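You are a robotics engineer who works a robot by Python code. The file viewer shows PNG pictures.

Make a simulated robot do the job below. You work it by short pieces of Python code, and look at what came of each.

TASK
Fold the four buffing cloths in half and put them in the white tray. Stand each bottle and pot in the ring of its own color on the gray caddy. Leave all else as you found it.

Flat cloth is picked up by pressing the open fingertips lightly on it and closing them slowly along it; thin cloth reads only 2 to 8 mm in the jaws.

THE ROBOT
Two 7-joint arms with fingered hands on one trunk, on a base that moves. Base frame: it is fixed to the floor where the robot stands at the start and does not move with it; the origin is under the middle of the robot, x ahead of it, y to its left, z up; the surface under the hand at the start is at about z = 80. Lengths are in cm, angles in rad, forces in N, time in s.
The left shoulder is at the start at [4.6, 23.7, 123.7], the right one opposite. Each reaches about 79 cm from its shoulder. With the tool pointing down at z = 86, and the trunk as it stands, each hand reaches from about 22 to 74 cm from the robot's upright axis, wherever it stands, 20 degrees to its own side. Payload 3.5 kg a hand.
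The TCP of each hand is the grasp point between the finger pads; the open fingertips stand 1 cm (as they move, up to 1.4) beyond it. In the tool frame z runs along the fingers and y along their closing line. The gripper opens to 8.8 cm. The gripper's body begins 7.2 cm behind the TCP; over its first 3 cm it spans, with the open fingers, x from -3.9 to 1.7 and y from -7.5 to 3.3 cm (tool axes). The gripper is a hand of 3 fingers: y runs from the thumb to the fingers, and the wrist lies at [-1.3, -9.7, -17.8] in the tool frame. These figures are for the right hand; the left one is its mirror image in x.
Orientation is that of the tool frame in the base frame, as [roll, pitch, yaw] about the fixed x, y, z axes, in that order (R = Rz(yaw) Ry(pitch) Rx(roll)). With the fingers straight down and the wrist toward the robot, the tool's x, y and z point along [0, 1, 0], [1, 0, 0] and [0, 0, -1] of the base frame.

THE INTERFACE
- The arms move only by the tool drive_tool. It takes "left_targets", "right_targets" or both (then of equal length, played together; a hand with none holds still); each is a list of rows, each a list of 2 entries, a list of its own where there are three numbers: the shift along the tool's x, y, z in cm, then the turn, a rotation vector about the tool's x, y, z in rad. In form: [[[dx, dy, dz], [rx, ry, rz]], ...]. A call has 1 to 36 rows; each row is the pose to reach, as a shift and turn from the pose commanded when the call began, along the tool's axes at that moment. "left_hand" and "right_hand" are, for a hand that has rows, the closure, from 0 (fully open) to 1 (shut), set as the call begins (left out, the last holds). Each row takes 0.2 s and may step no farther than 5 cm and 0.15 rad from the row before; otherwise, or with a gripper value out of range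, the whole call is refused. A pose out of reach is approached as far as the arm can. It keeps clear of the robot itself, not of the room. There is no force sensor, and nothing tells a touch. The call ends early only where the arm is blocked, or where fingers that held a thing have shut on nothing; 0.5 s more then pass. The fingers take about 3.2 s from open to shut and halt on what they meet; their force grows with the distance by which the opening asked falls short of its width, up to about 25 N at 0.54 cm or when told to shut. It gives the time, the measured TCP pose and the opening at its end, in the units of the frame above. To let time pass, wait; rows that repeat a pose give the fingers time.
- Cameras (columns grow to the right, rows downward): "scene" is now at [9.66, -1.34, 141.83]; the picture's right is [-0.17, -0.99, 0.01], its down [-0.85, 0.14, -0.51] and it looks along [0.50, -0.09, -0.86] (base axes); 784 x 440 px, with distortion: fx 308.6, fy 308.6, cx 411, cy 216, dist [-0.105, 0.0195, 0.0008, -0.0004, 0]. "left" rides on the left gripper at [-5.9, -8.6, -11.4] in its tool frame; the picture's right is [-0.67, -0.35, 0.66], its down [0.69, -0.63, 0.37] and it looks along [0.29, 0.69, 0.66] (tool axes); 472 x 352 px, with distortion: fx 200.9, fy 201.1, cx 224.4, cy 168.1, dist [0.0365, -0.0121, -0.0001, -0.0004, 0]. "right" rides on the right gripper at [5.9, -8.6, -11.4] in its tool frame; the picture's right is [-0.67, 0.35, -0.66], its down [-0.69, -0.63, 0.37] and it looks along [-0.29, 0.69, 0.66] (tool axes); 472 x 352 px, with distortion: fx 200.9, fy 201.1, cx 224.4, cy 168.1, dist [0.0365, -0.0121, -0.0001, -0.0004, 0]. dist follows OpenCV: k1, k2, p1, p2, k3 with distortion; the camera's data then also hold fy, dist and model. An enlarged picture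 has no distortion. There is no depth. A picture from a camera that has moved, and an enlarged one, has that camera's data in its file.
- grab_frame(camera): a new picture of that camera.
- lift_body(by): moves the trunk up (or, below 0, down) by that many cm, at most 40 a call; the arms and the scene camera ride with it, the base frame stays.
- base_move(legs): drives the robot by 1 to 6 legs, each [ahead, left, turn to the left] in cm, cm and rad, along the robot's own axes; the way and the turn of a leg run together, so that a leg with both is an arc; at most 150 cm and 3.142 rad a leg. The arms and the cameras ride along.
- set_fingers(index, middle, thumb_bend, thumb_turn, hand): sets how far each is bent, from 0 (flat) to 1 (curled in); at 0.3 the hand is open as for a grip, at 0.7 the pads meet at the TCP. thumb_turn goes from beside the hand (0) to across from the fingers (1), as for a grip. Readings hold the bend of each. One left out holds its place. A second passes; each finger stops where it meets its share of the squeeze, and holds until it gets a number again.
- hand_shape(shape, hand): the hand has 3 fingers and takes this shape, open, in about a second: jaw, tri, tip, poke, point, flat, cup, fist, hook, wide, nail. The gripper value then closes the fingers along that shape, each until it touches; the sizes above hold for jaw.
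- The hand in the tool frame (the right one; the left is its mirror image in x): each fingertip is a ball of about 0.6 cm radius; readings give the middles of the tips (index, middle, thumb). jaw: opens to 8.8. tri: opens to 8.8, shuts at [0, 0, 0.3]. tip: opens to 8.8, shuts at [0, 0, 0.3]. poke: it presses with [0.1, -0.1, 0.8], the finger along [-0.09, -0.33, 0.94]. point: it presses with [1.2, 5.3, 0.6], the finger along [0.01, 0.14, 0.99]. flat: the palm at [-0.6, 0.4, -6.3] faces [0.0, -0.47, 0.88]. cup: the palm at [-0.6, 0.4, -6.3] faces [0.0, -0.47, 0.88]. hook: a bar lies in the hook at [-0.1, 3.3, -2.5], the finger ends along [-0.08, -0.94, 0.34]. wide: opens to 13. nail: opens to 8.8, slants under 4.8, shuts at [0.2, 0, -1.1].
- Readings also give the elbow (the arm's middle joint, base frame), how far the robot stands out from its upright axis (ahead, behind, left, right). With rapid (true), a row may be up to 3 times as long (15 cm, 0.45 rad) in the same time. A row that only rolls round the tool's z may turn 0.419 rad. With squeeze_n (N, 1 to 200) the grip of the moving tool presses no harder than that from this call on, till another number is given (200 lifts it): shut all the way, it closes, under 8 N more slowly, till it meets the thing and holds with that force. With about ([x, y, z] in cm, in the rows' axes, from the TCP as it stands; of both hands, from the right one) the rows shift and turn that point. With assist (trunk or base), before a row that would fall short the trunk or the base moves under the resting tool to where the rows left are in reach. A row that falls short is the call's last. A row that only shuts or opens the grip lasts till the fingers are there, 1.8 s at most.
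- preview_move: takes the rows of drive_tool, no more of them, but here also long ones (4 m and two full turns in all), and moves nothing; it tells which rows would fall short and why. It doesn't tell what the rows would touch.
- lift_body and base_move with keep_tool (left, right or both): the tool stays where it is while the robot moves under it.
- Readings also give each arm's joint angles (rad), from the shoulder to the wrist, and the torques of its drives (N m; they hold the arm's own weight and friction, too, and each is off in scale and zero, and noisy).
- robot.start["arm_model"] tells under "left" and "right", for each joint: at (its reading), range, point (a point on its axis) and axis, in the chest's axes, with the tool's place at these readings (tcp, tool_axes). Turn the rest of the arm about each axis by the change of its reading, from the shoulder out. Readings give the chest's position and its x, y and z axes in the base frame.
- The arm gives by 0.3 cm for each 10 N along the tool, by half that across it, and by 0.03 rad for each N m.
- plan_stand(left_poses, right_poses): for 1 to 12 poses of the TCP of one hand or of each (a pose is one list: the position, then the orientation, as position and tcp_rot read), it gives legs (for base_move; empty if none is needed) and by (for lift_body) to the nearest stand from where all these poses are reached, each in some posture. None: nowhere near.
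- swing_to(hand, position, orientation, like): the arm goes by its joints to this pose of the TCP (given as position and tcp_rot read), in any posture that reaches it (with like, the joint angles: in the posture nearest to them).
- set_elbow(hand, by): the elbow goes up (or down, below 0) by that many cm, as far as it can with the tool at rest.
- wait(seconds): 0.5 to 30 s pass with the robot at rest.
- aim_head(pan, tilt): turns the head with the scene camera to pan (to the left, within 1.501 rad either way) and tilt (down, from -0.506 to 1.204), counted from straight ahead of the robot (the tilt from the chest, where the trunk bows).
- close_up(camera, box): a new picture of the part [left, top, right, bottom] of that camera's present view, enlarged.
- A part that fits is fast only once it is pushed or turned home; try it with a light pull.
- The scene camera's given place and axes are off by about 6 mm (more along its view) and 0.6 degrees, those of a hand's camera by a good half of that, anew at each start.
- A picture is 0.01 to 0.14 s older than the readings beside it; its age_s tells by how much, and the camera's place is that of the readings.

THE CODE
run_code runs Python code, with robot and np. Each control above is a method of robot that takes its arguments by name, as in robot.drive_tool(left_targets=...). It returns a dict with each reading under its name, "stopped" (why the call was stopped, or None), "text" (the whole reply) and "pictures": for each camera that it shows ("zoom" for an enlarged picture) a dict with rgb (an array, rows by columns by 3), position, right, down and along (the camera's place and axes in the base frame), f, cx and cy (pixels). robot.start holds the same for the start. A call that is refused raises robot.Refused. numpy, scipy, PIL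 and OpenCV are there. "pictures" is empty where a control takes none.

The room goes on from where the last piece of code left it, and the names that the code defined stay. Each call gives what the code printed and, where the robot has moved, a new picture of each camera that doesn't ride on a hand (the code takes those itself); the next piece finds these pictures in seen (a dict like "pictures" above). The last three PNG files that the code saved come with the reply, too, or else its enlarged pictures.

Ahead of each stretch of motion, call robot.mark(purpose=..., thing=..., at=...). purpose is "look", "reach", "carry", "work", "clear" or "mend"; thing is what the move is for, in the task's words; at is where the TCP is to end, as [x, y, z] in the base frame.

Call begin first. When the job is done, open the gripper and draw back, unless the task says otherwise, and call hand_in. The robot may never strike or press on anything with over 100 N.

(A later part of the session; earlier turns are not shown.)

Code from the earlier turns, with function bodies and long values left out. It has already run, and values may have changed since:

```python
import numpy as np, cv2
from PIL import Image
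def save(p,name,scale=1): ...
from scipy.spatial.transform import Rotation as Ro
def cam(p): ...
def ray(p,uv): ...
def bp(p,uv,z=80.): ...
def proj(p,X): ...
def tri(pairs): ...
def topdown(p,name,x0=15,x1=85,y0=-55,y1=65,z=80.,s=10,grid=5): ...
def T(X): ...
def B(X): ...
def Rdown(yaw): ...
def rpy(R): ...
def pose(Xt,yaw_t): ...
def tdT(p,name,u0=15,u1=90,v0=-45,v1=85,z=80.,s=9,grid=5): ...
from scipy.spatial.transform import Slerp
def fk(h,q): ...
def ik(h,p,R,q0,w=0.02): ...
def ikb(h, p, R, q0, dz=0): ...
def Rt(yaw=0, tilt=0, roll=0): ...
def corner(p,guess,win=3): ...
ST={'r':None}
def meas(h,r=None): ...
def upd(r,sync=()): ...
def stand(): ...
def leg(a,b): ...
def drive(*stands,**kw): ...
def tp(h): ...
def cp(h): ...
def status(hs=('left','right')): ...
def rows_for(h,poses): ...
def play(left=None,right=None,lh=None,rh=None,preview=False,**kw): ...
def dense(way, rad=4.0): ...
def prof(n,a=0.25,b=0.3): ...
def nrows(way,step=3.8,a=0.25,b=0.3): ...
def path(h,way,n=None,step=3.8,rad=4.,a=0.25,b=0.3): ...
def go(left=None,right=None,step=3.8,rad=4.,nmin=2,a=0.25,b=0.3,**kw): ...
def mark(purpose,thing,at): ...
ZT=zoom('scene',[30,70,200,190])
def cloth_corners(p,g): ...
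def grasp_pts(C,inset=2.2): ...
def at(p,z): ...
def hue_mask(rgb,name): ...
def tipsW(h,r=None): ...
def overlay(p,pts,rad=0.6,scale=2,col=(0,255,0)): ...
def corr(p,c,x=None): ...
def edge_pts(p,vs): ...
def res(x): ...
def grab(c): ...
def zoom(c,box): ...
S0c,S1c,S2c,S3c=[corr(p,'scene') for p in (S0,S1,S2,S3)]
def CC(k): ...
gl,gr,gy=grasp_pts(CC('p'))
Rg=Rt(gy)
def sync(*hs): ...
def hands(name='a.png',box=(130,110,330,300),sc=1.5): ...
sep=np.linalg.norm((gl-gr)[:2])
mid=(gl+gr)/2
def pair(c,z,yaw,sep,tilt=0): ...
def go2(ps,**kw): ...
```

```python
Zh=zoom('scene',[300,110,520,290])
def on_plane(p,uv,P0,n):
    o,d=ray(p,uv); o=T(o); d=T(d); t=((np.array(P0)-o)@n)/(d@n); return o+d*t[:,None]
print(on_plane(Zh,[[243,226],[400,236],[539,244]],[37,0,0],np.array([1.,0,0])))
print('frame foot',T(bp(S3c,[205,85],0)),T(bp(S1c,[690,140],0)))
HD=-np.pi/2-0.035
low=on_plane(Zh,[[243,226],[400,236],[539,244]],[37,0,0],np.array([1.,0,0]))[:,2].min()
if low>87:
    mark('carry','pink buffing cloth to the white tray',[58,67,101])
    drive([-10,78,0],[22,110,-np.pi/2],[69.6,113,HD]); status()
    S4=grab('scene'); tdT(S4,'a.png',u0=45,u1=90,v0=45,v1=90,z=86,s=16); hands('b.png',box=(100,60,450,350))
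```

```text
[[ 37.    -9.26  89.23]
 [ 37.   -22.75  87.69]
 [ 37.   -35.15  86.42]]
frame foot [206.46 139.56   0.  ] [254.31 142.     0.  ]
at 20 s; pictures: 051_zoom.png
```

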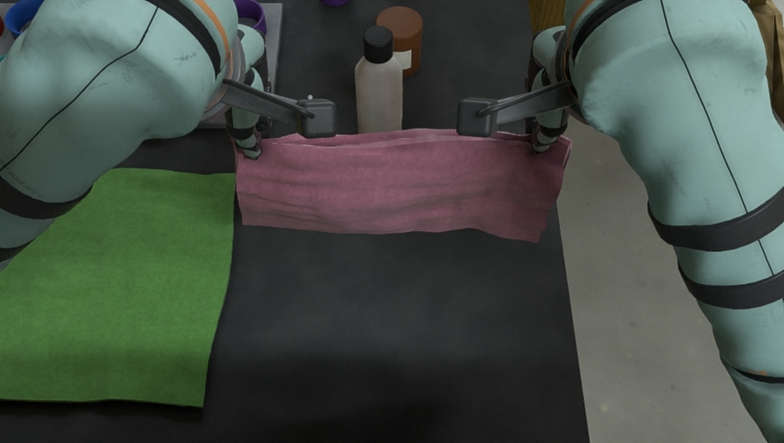

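```python
mark('carry','pink buffing cloth to the white tray',[58,67,101])
drive([-10,78,0],[22,110,-np.pi/2],[69.6,113,HD]); status()
S4=grab('scene'); tdT(S4,'a.png',u0=45,u1=90,v0=45,v1=90,z=86,s=16); hands('b.png',box=(100,60,450,350));
```

```text
legs [[-2.41, 100.38, 0.01], [0.0, 50.27, -1.57], [-3.83, 47.54, -0.03]] stand [ 70.32 114.29  -1.59] took 12.2
left pos [ 79.4   68.85 101.07] err [0. 0. 0.] rot err [0.0, 0.0, 0.0] w 0.0 tips [[-0.51, 0.31, 0.44], [0.92, 0.03, 0.08], [-0.69, -1.09, 0.34]] q [0.745, 0.485, -0.583, 2.122, 1.274, -2.391, 1.833] tau [6.68, 3.83, 4.73, 4.18, -0.11, -0.21, -0.12] elbow [103.24  88.61 103.7 ]
right pos [ 58.76  69.43 100.97] err [0. 0. 0.] rot err [0.0, 0.0, 0.0] w 0.12 tips [[0.51, 0.55, 0.29], [-0.7, 0.58, 0.29], [-0.05, -0.48, 0.26]] q [0.607, 0.209, -0.387, 2.119, 1.117, -2.557, 1.644] tau [11.0, 0.41, 2.51, 2.91, -0.29, -0.12, 0.13] elbow [42.55 93.12 98.8 ]
at 32 s; pictures: scene, a.png, b.png
```

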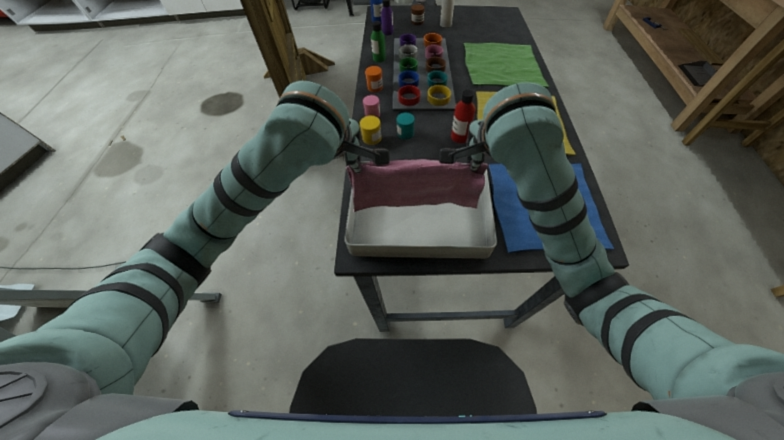

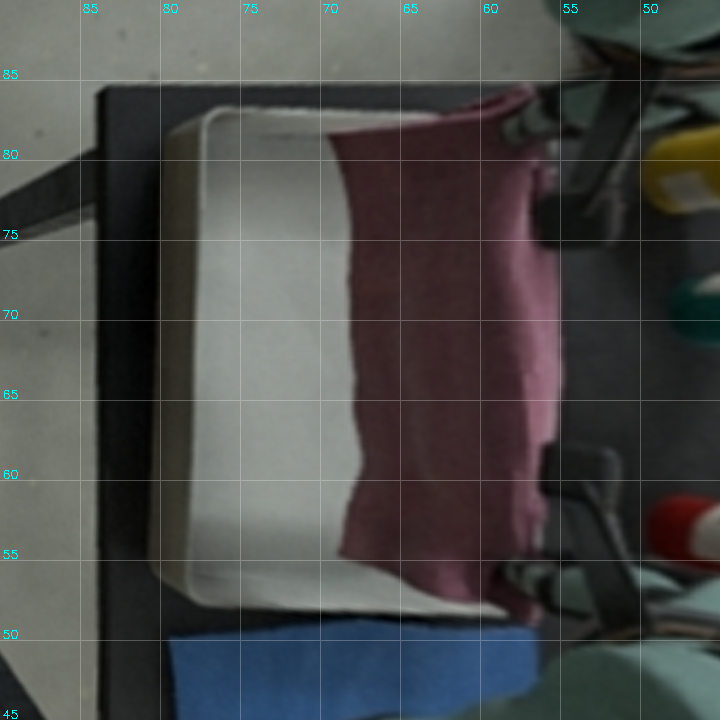

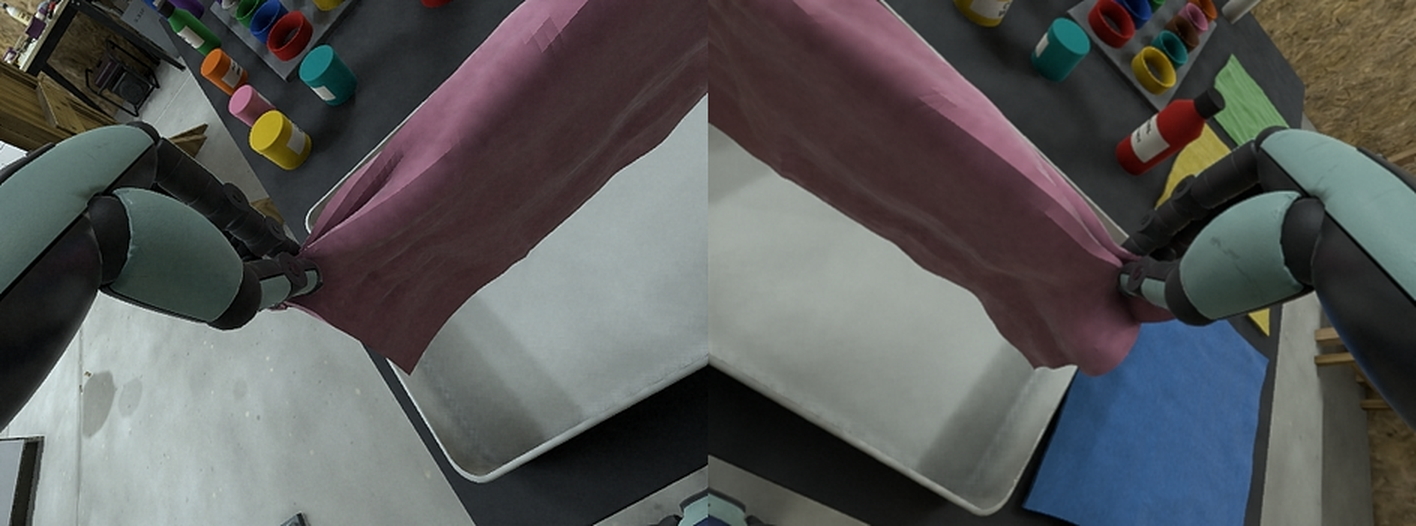

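```python
Z4=zoom('scene',[325,140,515,275]); ZTc=corr(ZT,'scene'); L4=grab('left'); R4=grab('right')
k=dict(u0=48,u1=88,v0=52,v1=84,s=14)
ims=[]
for z in (86.3,):
    for p in (Z4,ZTc,L4,R4):
        tdT(p,'t.png',z=z,**k); ims.append(np.array(Image.open('t.png')))
Image.fromarray(np.hstack(ims)).save('a.png'); save(Z4,'b.png',1.5)
La=zoom('left',(100,60,450,350)); Ra=zoom('right',(0,60,350,350))
```

```text
at 33 s; pictures: t.png, a.png, b.png
```

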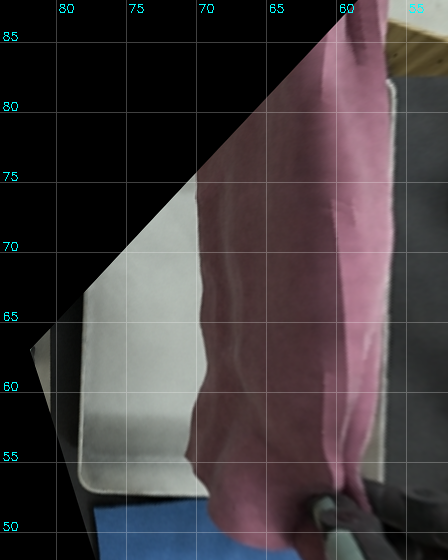

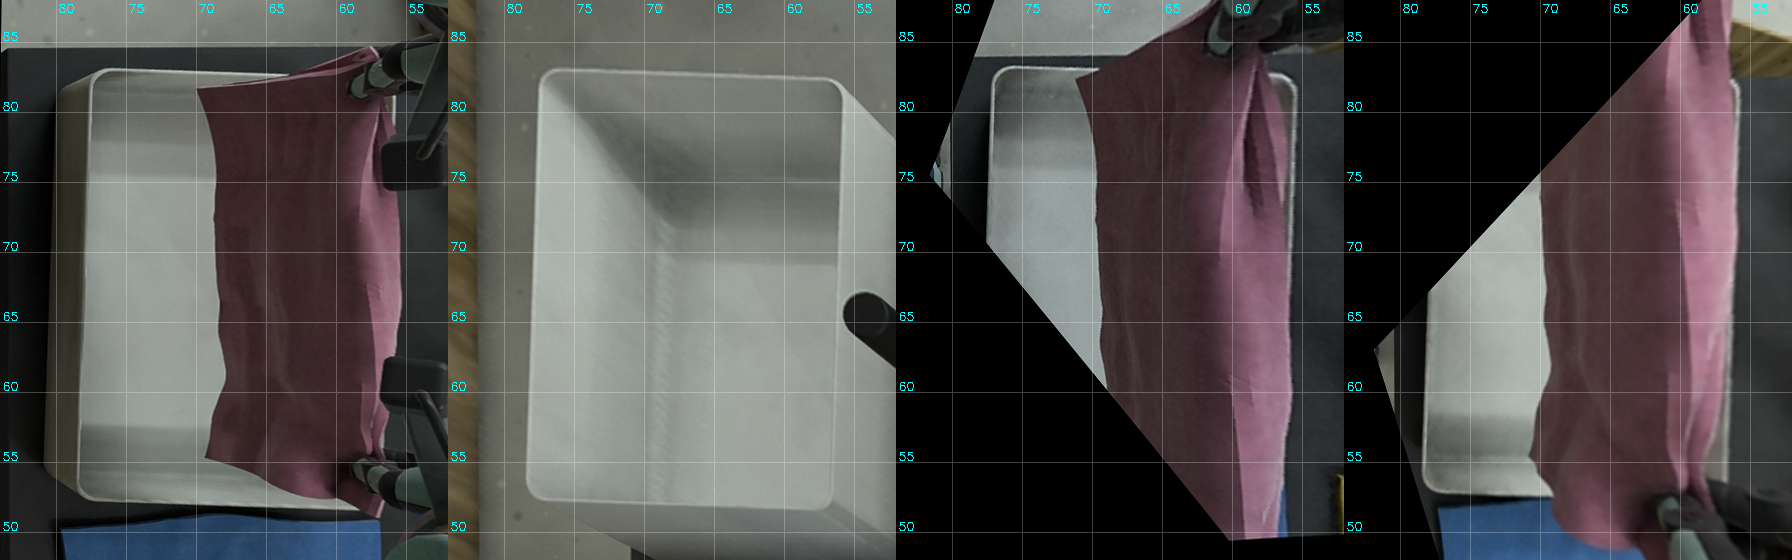

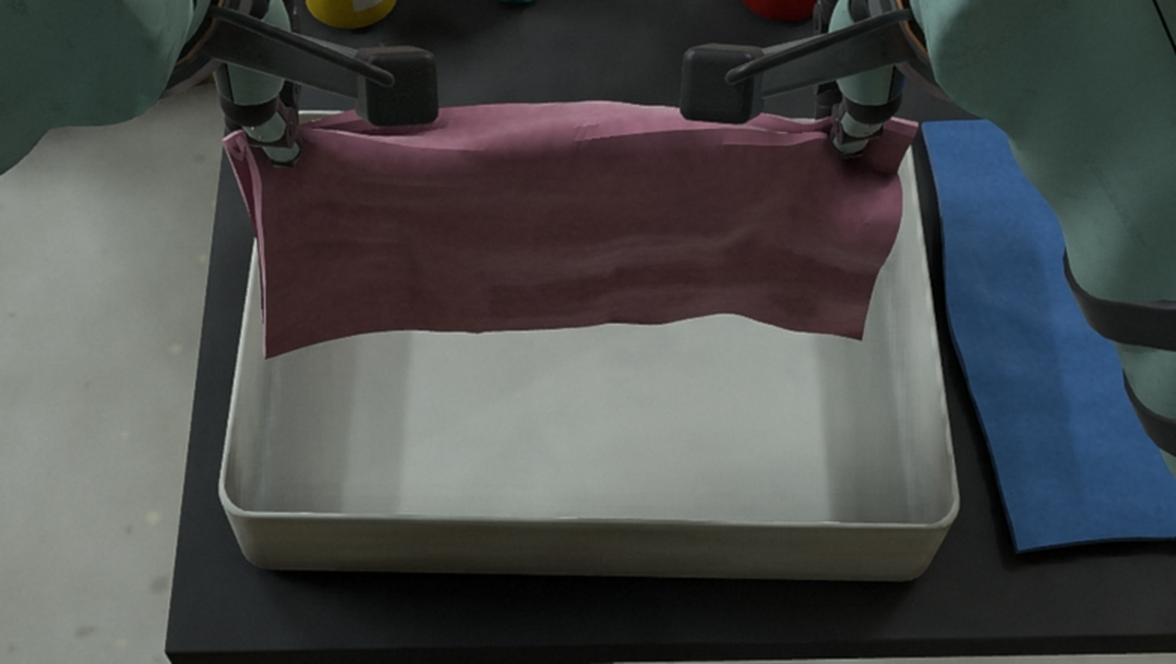

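```python
TC=np.array([67.5,67.0]); TY=-np.pi/2-0.033; ef=np.array([np.cos(TY),np.sin(TY)]); el=np.array([-np.sin(TY),np.cos(TY)])
def tr(y,z,tilt=0,x=0.3): return pair(TC+ef*y+el*x,z,TY,sep,tilt)
way=[tr(-6.8,95),tr(-6.5,91.6),tr(-2.5,89.0,-0.08),tr(1.3,85.8,-0.15),tr(4.2,82.5,-0.2)]
go2(way,step=1.5,preview=True)
mark('carry','pink buffing cloth into the white tray',way[-1][1][0])
r=go2(way,step=1.3,rad=2); status()
hands(box=(100,60,450,350)); save(zoom('scene',[325,140,515,275]),'b.png',1.5)
```

```text
every row is in reach
left fingertips at the last pose, as now bent (base frame): [[91.9, 38.1, 82.0], [93.3, 37.9, 82.4], [92.2, 39.4, 82.4]]
right fingertips at the last pose, as now bent (base frame): [[73.2, 43.9, 82.1], [72.1, 44.3, 82.1], [73.1, 45.0, 82.4]]
left pos [78.   62.48 82.5 ] err [0.04 0.03 0.  ] rot err [0.003, 0.003, 0.002] w 0.0 tips [[-0.51, 0.31, 0.44], [0.93, -0.14, -0.08], [-0.69, -1.09, 0.34]] q [0.764, 0.4, -0.812, 1.417, 0.904, -1.585, 1.356] tau [8.27, 2.23, 4.75, 4.55, 0.04, -0.13, -0.16] elbow [100.38  88.41 102.7 ]
right pos [57.54 63.09 82.53] err [ 0.18 -0.04  0.03] rot err [-0.004, 0.0, 0.0] w 0.12 tips [[0.51, 0.55, 0.29], [-0.7, 0.58, 0.29], [-0.05, -0.48, 0.26]] q [0.644, 0.353, -0.621, 1.466, 0.819, -1.655, 1.246] tau [12.3, 2.6, 4.08, 3.76, -0.19, 0.08, 0.08] elbow [ 39.07  92.21 100.2 ]
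at 39 s; pictures: scene, a.png, b.png
```

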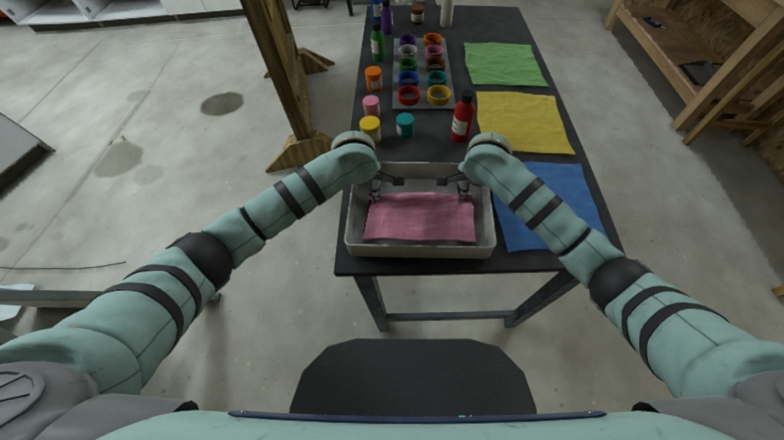

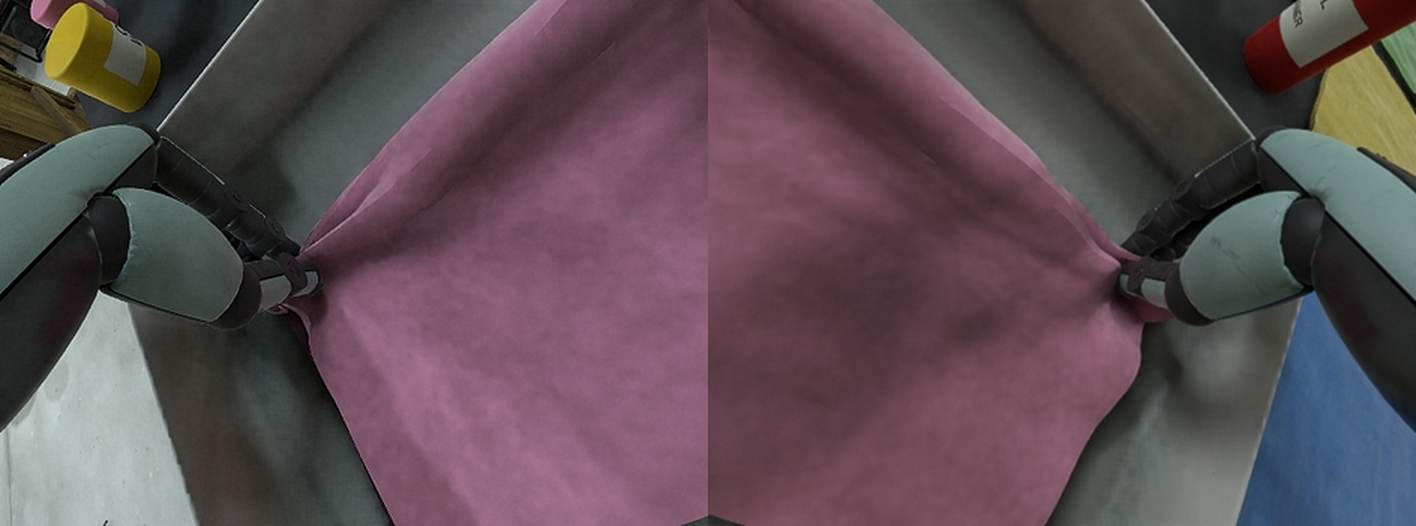

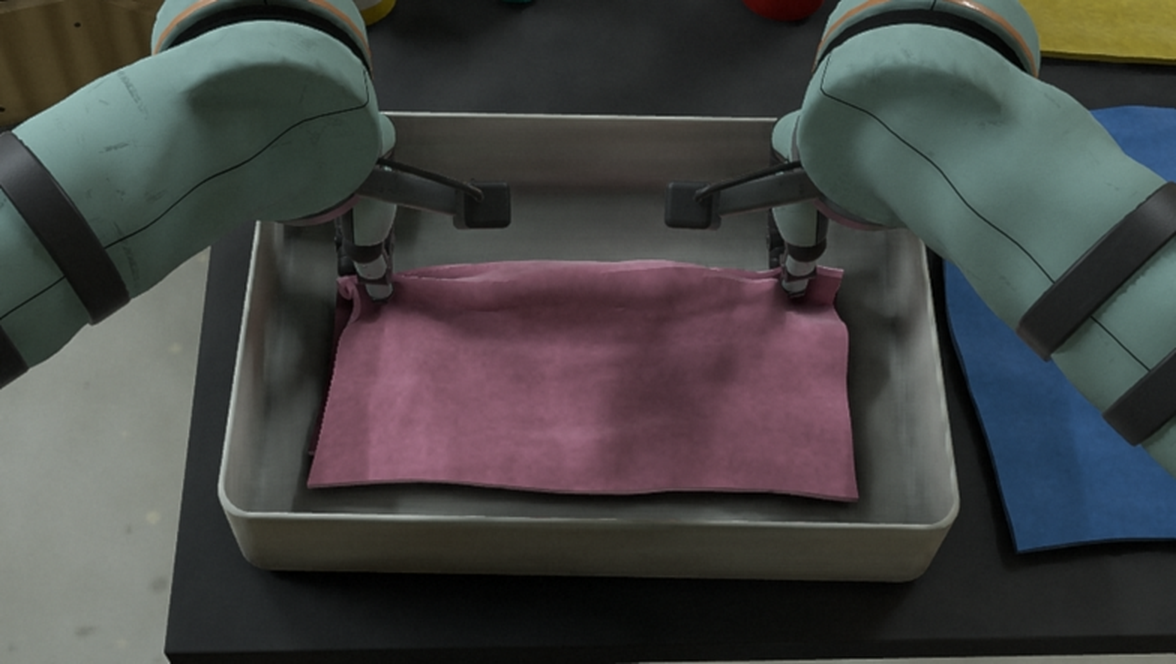

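```python
mark('clear','pink buffing cloth',tr(4,100)[1][0])
e=tr(4.2,82.5,-0.2); e2=tr(4.4,83.0,-0.2)
def lerp(a,b,t): return (a[0]+(b[0]-a[0])*t,Slerp([0,1],Ro.from_matrix([a[1],b[1]]))(t).as_matrix())
ts=[0,0.05,0.2,0.5,1.0]
r=play([lerp(e[0],e2[0],t) for t in ts],[lerp(e[1],e2[1],t) for t in ts],lh=0.7,rh=0.7); status()
r=go2([tr(4.2,88,-0.15),tr(2,95,0)],step=2.5,lh=0.65,rh=0.65); status()
hands(box=(100,60,450,350)); save(zoom('scene',[325,140,515,275]),'b.png',1.5)
```

```text
left pos [78.   62.28 82.94] err [ 0.05  0.03 -0.06] rot err [0.003, 0.003, 0.002] w 1.77 tips [[-0.5, 1.47, 0.35], [0.92, 1.37, 0.12], [0.04, -0.91, 0.11]] q [0.771, 0.4, -0.805, 1.419, 0.915, -1.597, 1.356] tau [8.42, 2.24, 4.75, 5.04, -0.01, -0.09, -0.13] elbow [100.31  88.28 102.9 ]
right pos [57.5  62.95 82.99] err [ 0.15  0.01 -0.01] rot err [-0.002, 0.0, 0.0] w 2.65 tips [[0.49, 1.88, 0.35], [-0.9, 1.9, 0.3], [-0.01, -2.03, 0.14]] q [0.651, 0.353, -0.616, 1.471, 0.829, -1.67, 1.25] tau [12.62, 2.5, 4.25, 3.92, -0.1, 0.05, 0.09] elbow [ 39.1   92.11 100.4 ]
left pos [78.18 64.64 95.03] err [ 0.15 -0.01  0.03] rot err [0.002, 0.004, 0.0] w 3.01 tips [[-0.59, 2.13, 0.39], [0.9, 2.11, 0.35], [0.01, -2.18, 0.17]] q [0.77, 0.506, -0.723, 1.887, 0.995, -1.963, 1.62] tau [7.86, 2.36, 5.26, 4.12, -0.08, -0.13, -0.12] elbow [103.44  88.26 104.1 ]
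right pos [57.55 65.31 95.02] err [ 0.12 -0.02  0.02] rot err [0.0, -0.0, -0.002] w 2.96 tips [[0.44, 2.12, 0.38], [-0.9, 2.1, 0.32], [-0.03, -2.23, 0.16]] q [0.625, 0.4, -0.525, 1.923, 0.909, -2.051, 1.468] tau [11.98, 2.39, 4.04, 2.93, -0.15, 0.02, 0.05] elbow [ 37.47  92.68 100.5 ]
at 43 s; pictures: scene, a.png, b.png
```

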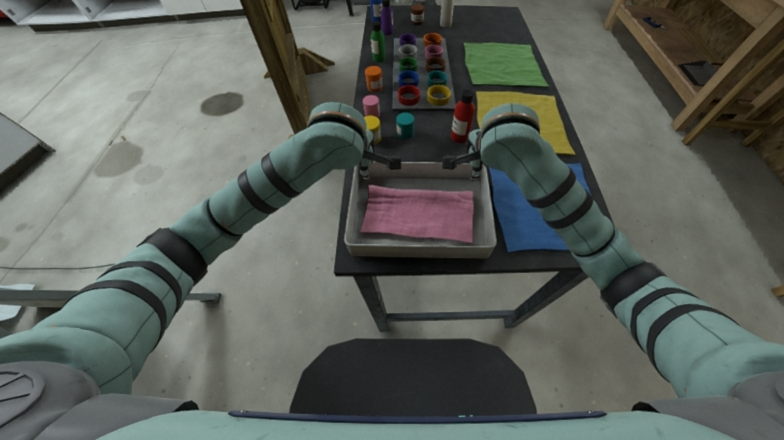

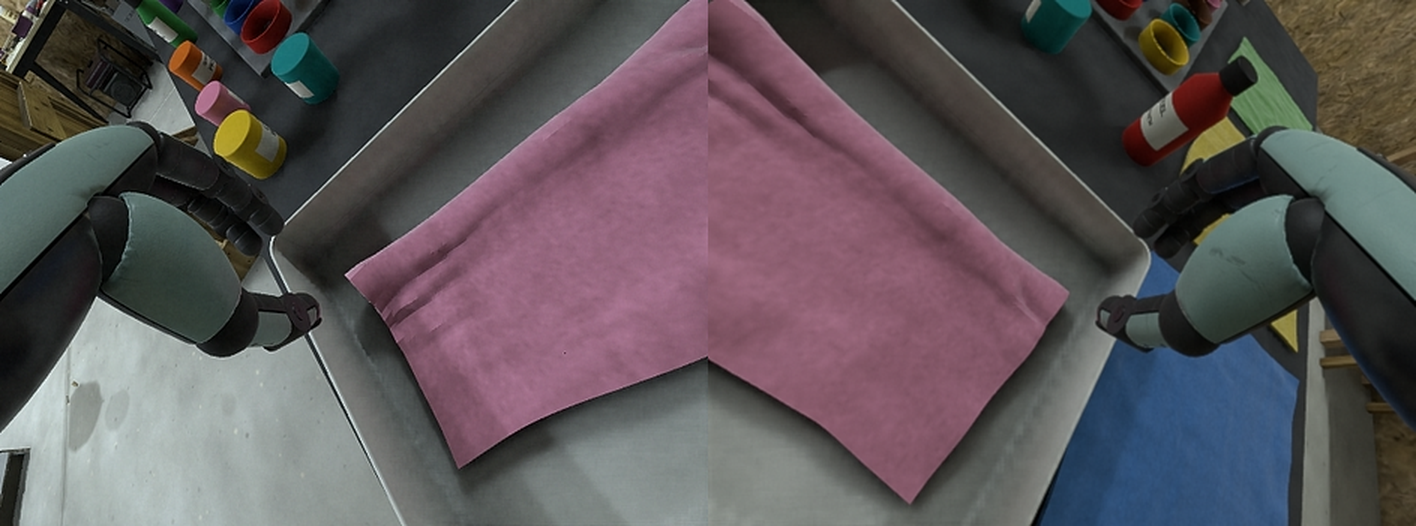

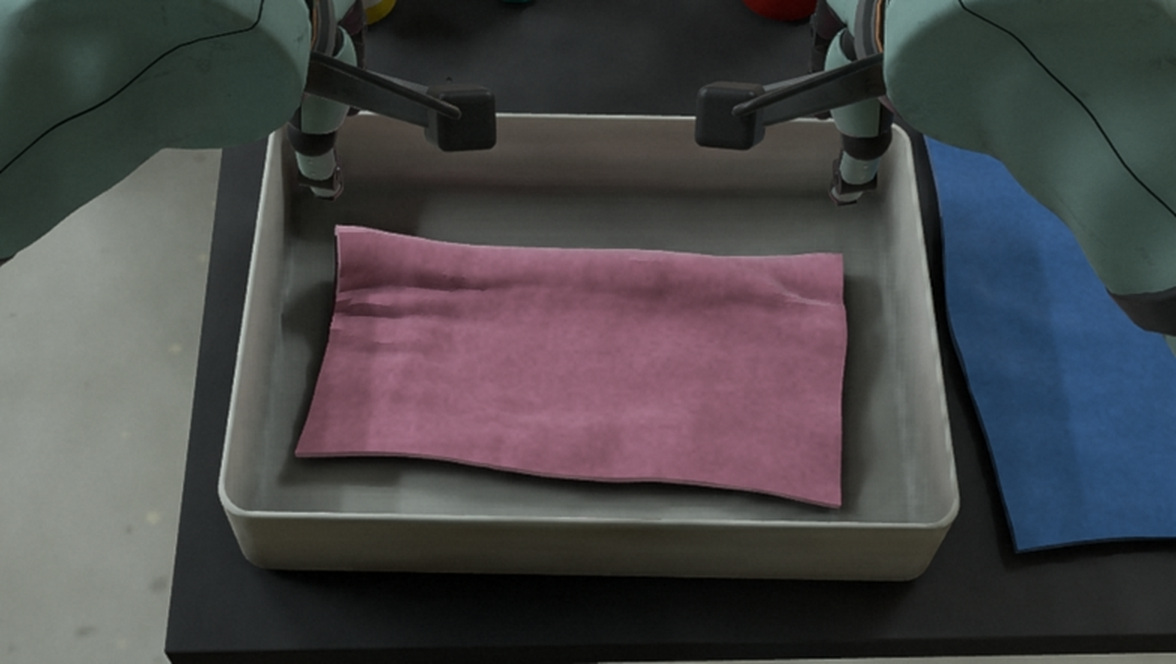

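```python
def traymap(z=81.3,name='a.png'):
    Zs=zoom('scene',[325,140,515,275]); Lq=grab('left'); Rq=grab('right'); ims=[]
    for p in (Zs,Lq,Rq):
        tdT(p,'t.png',z=z,u0=50,u1=86,v0=54,v1=81,s=18); ims.append(np.array(Image.open('t.png')))
    Image.fromarray(np.hstack(ims)).save(name); return Zs,Lq,Rq
Zs,Lq,Rq=traymap()
Image.fromarray(np.hstack([zoom('left',(240,190,350,330))['rgb'],zoom('right',(90,190,200,340))['rgb']])).resize((1416,528)).save('b.png')
save(zoom('scene',[350,175,400,240]),'c.png')
```

```text
at 43 s; pictures: a.png, b.png, c.png
```

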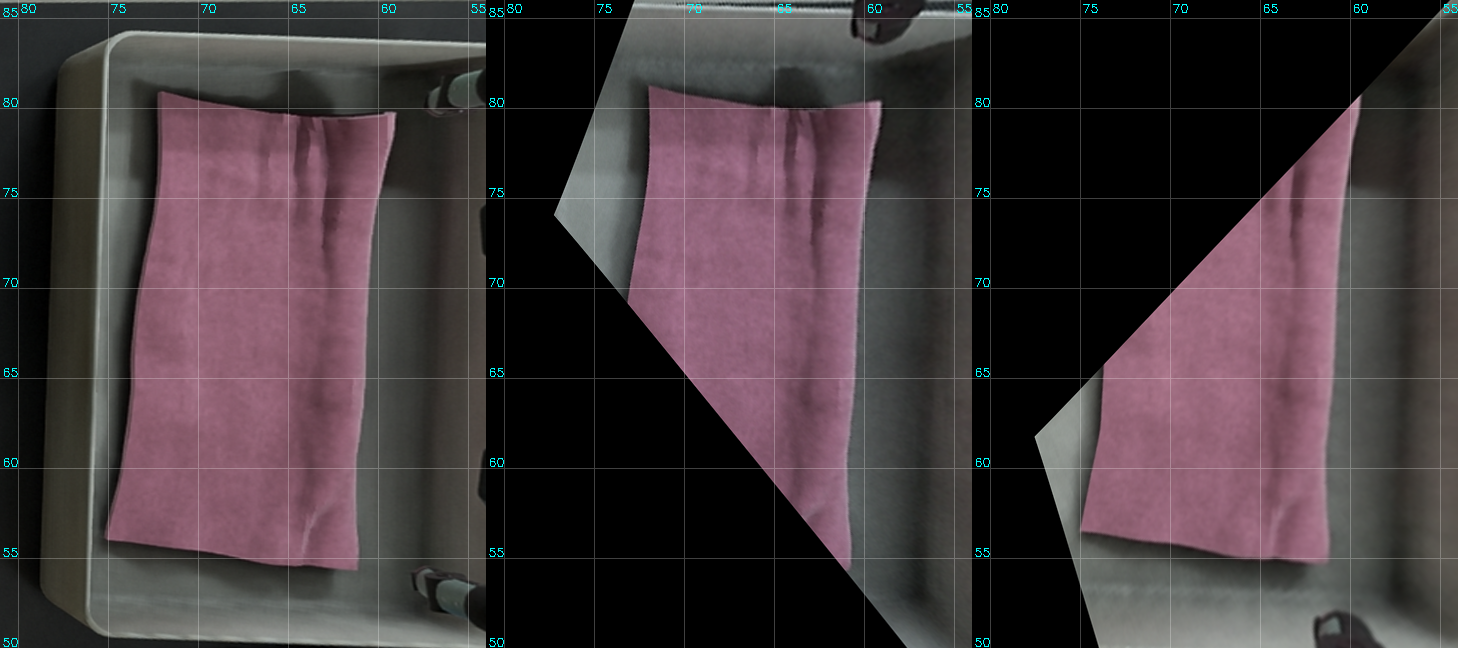

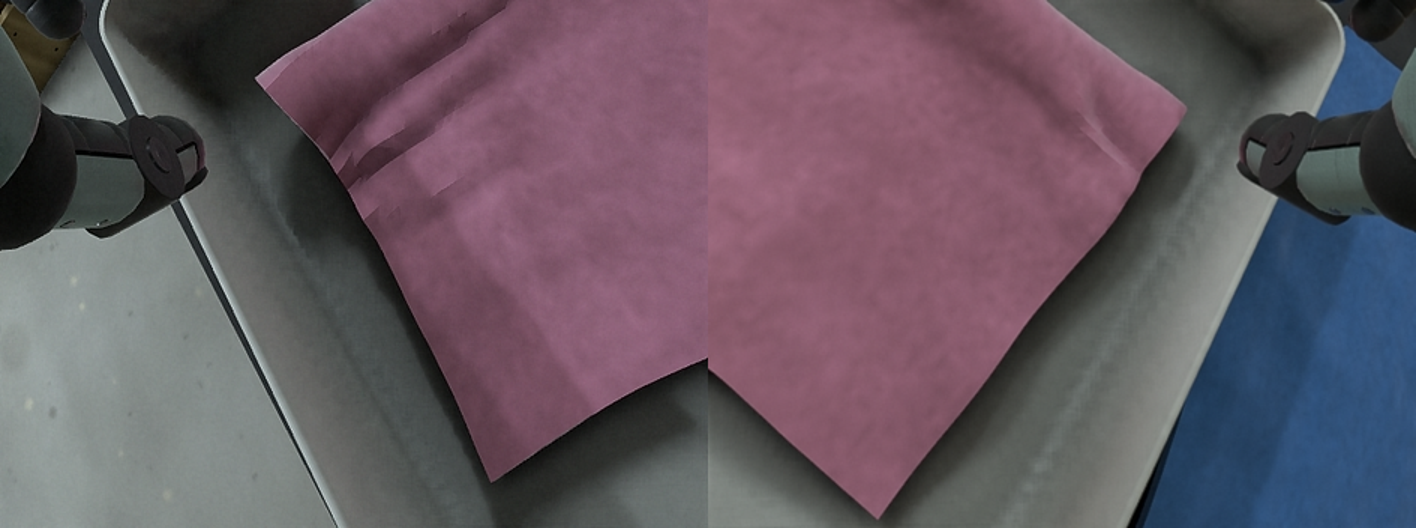

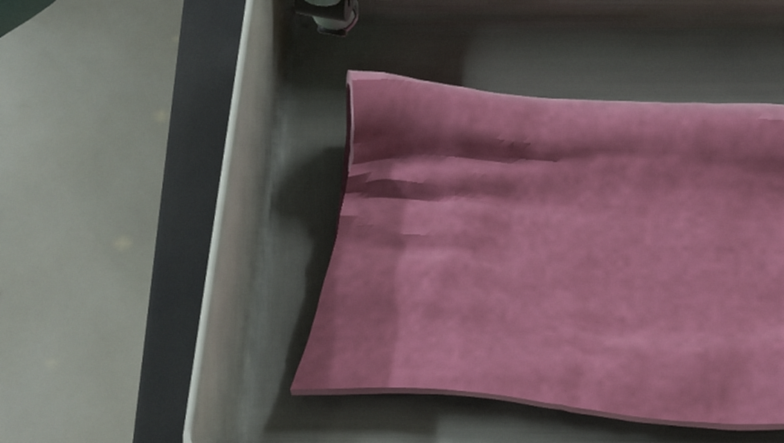

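```python
mark('reach','green buffing cloth',[36,-3.5,81])
drive([22,111,-np.pi/2],[-10,78,0],[-8.5,6.7,0]); status()
Zc=zoom('scene',[330,160,490,290]); save(Zc,'a.png',1.5)
def cc2(p,k): return np.array([T(bp(p,corner(p,c,8),80.75)) for c in CC(k)])
print(cc2(Zc,'g')); print(CC('g'))
```

```text
legs [[3.87, -48.28, 0.02], [0.79, -51.05, 1.57], [1.5, -71.3, 0.0]] stand [-8.27  4.38  0.02] took 10.4
left pos [41.2  14.69 94.99] err [0. 0. 0.] rot err [0.0, 0.0, 0.0] w 3.01 tips [[-0.59, 2.13, 0.39], [0.9, 2.11, 0.35], [0.01, -2.18, 0.17]] q [0.768, 0.504, -0.723, 1.887, 0.995, -1.965, 1.62] tau [7.78, 2.36, 4.96, 4.55, -0.1, -0.04, -0.11] elbow [ 16.58  38.89 104.1 ]
right pos [41.35 -5.93 95.05] err [0. 0. 0.] rot err [0.0, 0.0, 0.0] w 2.96 tips [[0.44, 2.12, 0.38], [-0.9, 2.1, 0.32], [-0.03, -2.23, 0.16]] q [0.625, 0.398, -0.524, 1.923, 0.911, -2.054, 1.47] tau [10.92, 2.92, 4.09, 3.35, -0.24, 0.06, 0.08] elbow [ 14.78 -27.15 100.4 ]
[[49.26 19.22 80.75]
 [49.29 -5.87 80.75]
 [23.87 -5.72 80.75]
 [23.66 19.36 80.75]]
[[49.03 19.14 81.02]
 [49.21 -5.82 80.77]
 [23.81 -5.66 80.74]
 [23.63 19.35 80.76]]
at 53 s; pictures: scene, a.png
```

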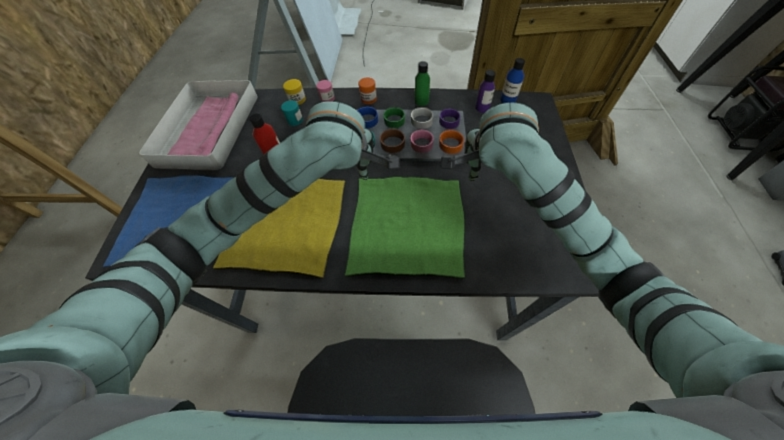

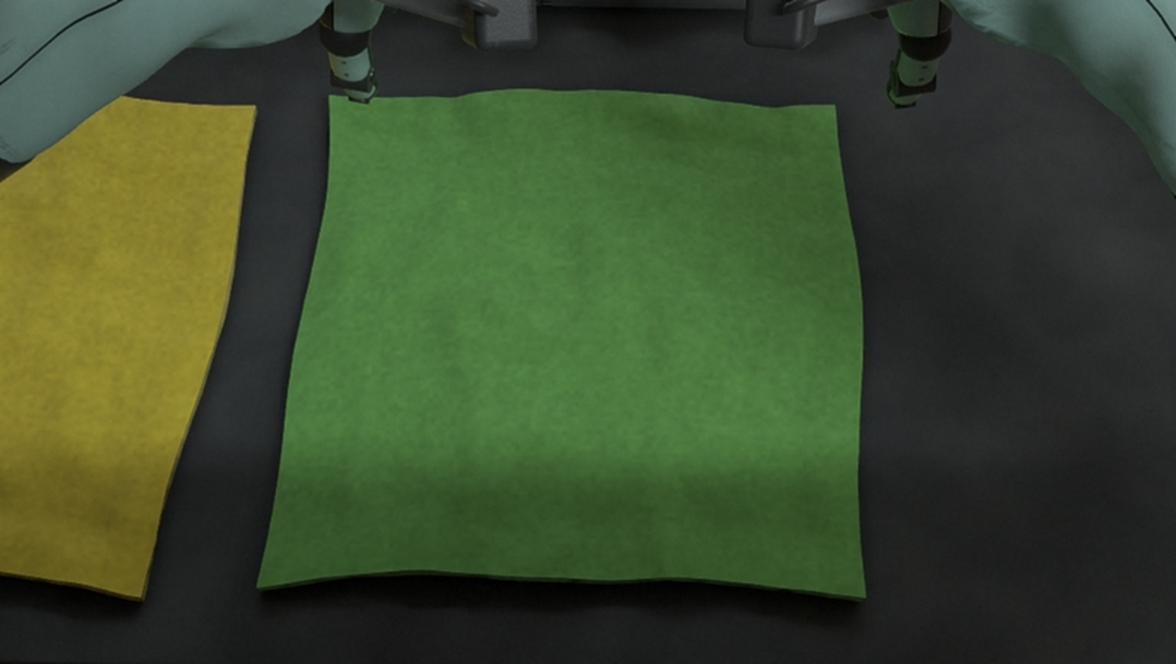

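```python
save(zoom('scene',[140,70,270,175]),'c.png',1.5)
def pick_cloth(C,name,bias=-0.45,zl=101.5):
    global sep
    gl,gr,gy=grasp_pts(C); f=np.array([np.cos(gy),np.sin(gy),0]); gl=gl+bias*f; gr=gr+bias*f
    sep=np.linalg.norm((gl-gr)[:2]); mid=(gl+gr)/2; print('grasp',gl,gr,gy,sep)
    sync(); mark('reach',name,at(gr,81))
    go2([pair(mid,85,gy,sep),pair(mid,81.05,gy,sep)],step=2.6,b=0.55,lh=0.4,rh=0.4); status()
    if ST['r']['stopped']: return
    mark('work',name,at(gr,81))
    e=pair(mid,81.03,gy,sep); play([e[0]]*11,[e[1]]*11,lh=1,rh=1); status()
    hands('a.png'); return mid,gy
mid,gy=pick_cloth(cc2(Zc,'g'),'green buffing cloth')
save(zoom('scene',[330,160,490,290]),'b.png')
```

```text
grasp [36.02 17.09 80.75] [36.12 -3.6  80.75] 0.0048967367836910405 20.684092655696094
left pos [36.01 17.   81.25] err [-0.01 -0.08  0.2 ] rot err [-0.002, -0.002, 0.005] w 5.22 tips [[-0.45, 3.32, 0.42], [0.88, 3.22, 0.31], [-0.07, -3.34, 0.2]] q [0.518, 0.571, -0.913, 1.827, 0.586, -1.543, 1.559] tau [4.59, 3.46, 3.11, 3.83, 0.35, -0.22, -0.15] elbow [  9.8   41.81 100.1 ]
right pos [36.1  -3.7  81.23] err [-0.03 -0.1   0.18] rot err [0.0, -0.002, -0.0] w 5.27 tips [[0.52, 3.27, 0.38], [-0.86, 3.29, 0.34], [-0.06, -3.34, 0.22]] q [0.436, 0.407, -0.803, 1.798, 0.501, -1.625, 1.484] tau [7.81, 1.26, 2.57, 2.73, 0.2, 0.03, 0.06] elbow [  9.21 -28.04  97.2 ]
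left pos [36.08 16.95 81.38] err [ 0.06 -0.14  0.35] rot err [-0.004, -0.0, 0.005] w 0.0 tips [[-0.49, 0.14, 0.29], [0.92, 0.09, 0.01], [-0.12, -1.17, 0.34]] q [0.52, 0.571, -0.909, 1.829, 0.592, -1.546, 1.559] tau [3.22, 4.19, 1.68, 2.97, 0.63, -0.36, -0.25] elbow [  9.89  41.84 100.1 ]
right pos [36.16 -3.67 81.21] err [ 0.04 -0.07  0.18] rot err [0.002, -0.0, -0.0] w 0.0 tips [[0.47, -0.12, 0.21], [-0.86, -0.17, 0.21], [0.12, -1.53, 0.15]] q [0.436, 0.407, -0.801, 1.796, 0.503, -1.625, 1.482] tau [6.59, 1.89, 2.16, 2.6, 0.29, -0.09, 0.0] elbow [  9.21 -28.04  97.2 ]
at 60 s; pictures: scene, c.png, a.png, b.png
```

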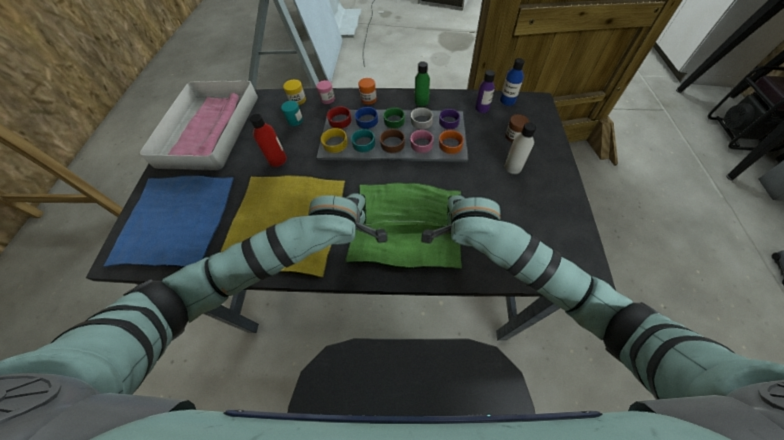

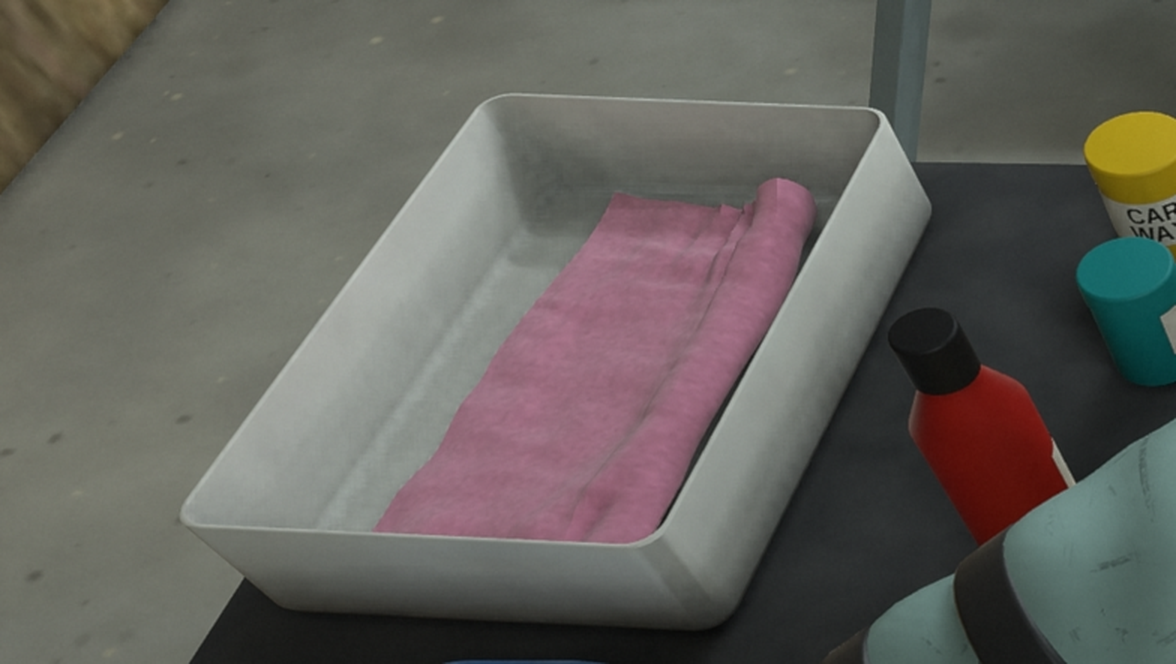

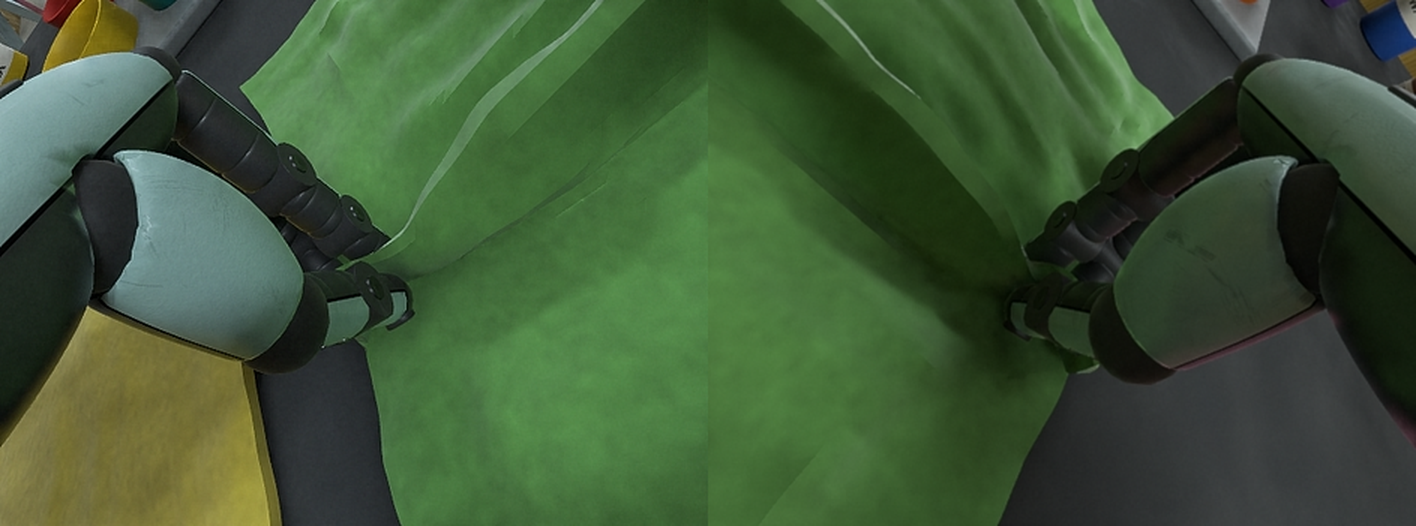

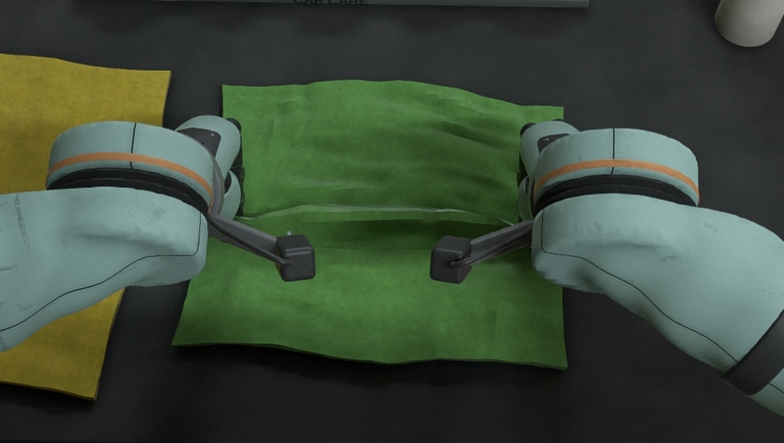

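```python
mark('work','green buffing cloth',pair(mid,101.5,gy,sep)[1][0])
r=go2([pair(mid,85,gy,sep)],step=1.2); status(); hands('a.png')
```

```text
left pos [35.99 17.01 85.02] err [-0.03 -0.08  0.02] rot err [-0.002, 0.002, 0.005] w 0.0 tips [[-0.62, 0.12, 0.35], [0.95, -0.01, 0.15], [-0.19, -1.18, 0.34]] q [0.532, 0.579, -0.848, 1.929, 0.693, -1.688, 1.574] tau [5.92, 2.77, 4.49, 4.7, -0.16, -0.07, -0.15] elbow [ 10.25  42.04 100.5 ]
right pos [36.12 -3.72 85.01] err [-0.   -0.12  0.01] rot err [0.002, -0.0, 0.001] w 0.0 tips [[0.47, -0.12, 0.21], [-0.86, -0.17, 0.21], [0.12, -1.53, 0.15]] q [0.449, 0.4, -0.742, 1.899, 0.6, -1.782, 1.496] tau [9.15, 0.95, 3.67, 3.52, -0.31, 0.09, 0.03] elbow [  9.69 -27.9   97.3 ]
at 61 s; pictures: scene, a.png
```

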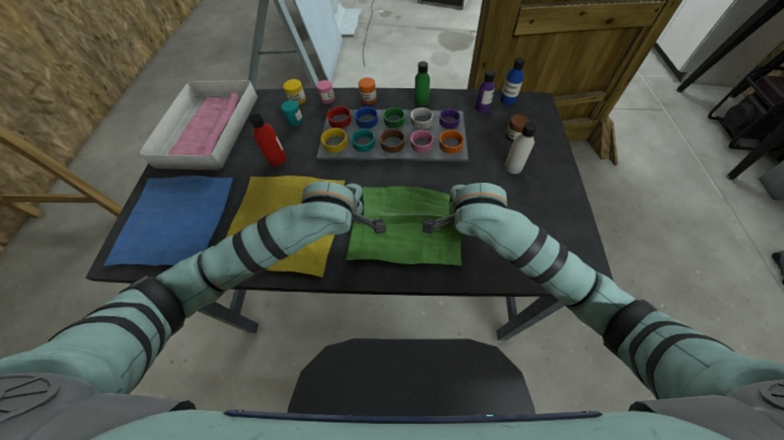

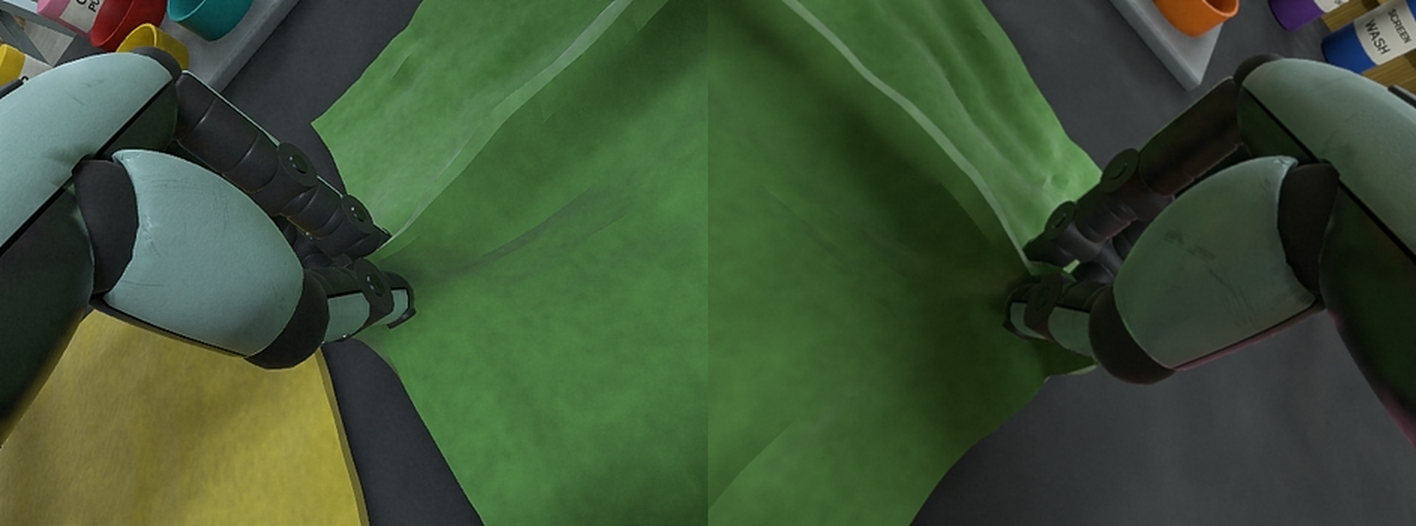

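```python
def carry_pose(z=101.5,d=43):
    s=stand(); return pair(s[:2]+d*np.array([np.cos(s[2]),np.sin(s[2])]),z,s[2],sep)
r=go2([pair(mid,92,gy,sep),carry_pose(d=44)],step=2.2,a=0.3); status()
hands(box=(100,60,450,350)); save(zoom('scene',[300,110,520,290]),'b.png')
```

```text
left pos [ 35.46  15.71 101.49] err [-0.01 -0.09 -0.01] rot err [0.005, 0.002, -0.001] w 0.0 tips [[-0.62, 0.12, 0.35], [0.95, -0.01, 0.15], [-0.19, -1.18, 0.34]] q [0.763, 0.515, -0.621, 2.178, 1.358, -2.471, 1.967] tau [7.22, 2.55, 4.32, 3.4, -0.23, -0.16, -0.15] elbow [ 16.54  39.4  104.3 ]
right pos [ 36.02  -5.01 101.49] err [ 0.04 -0.13 -0.01] rot err [0.005, 0.002, -0.001] w 0.0 tips [[0.47, -0.12, 0.21], [-0.87, -0.32, 0.17], [0.12, -1.53, 0.15]] q [0.599, 0.213, -0.391, 2.169, 1.194, -2.642, 1.714] tau [10.41, 0.31, 2.53, 2.38, -0.22, -0.04, 0.05] elbow [ 13.99 -22.28  98.7 ]
at 65 s; pictures: scene, a.png, b.png
```

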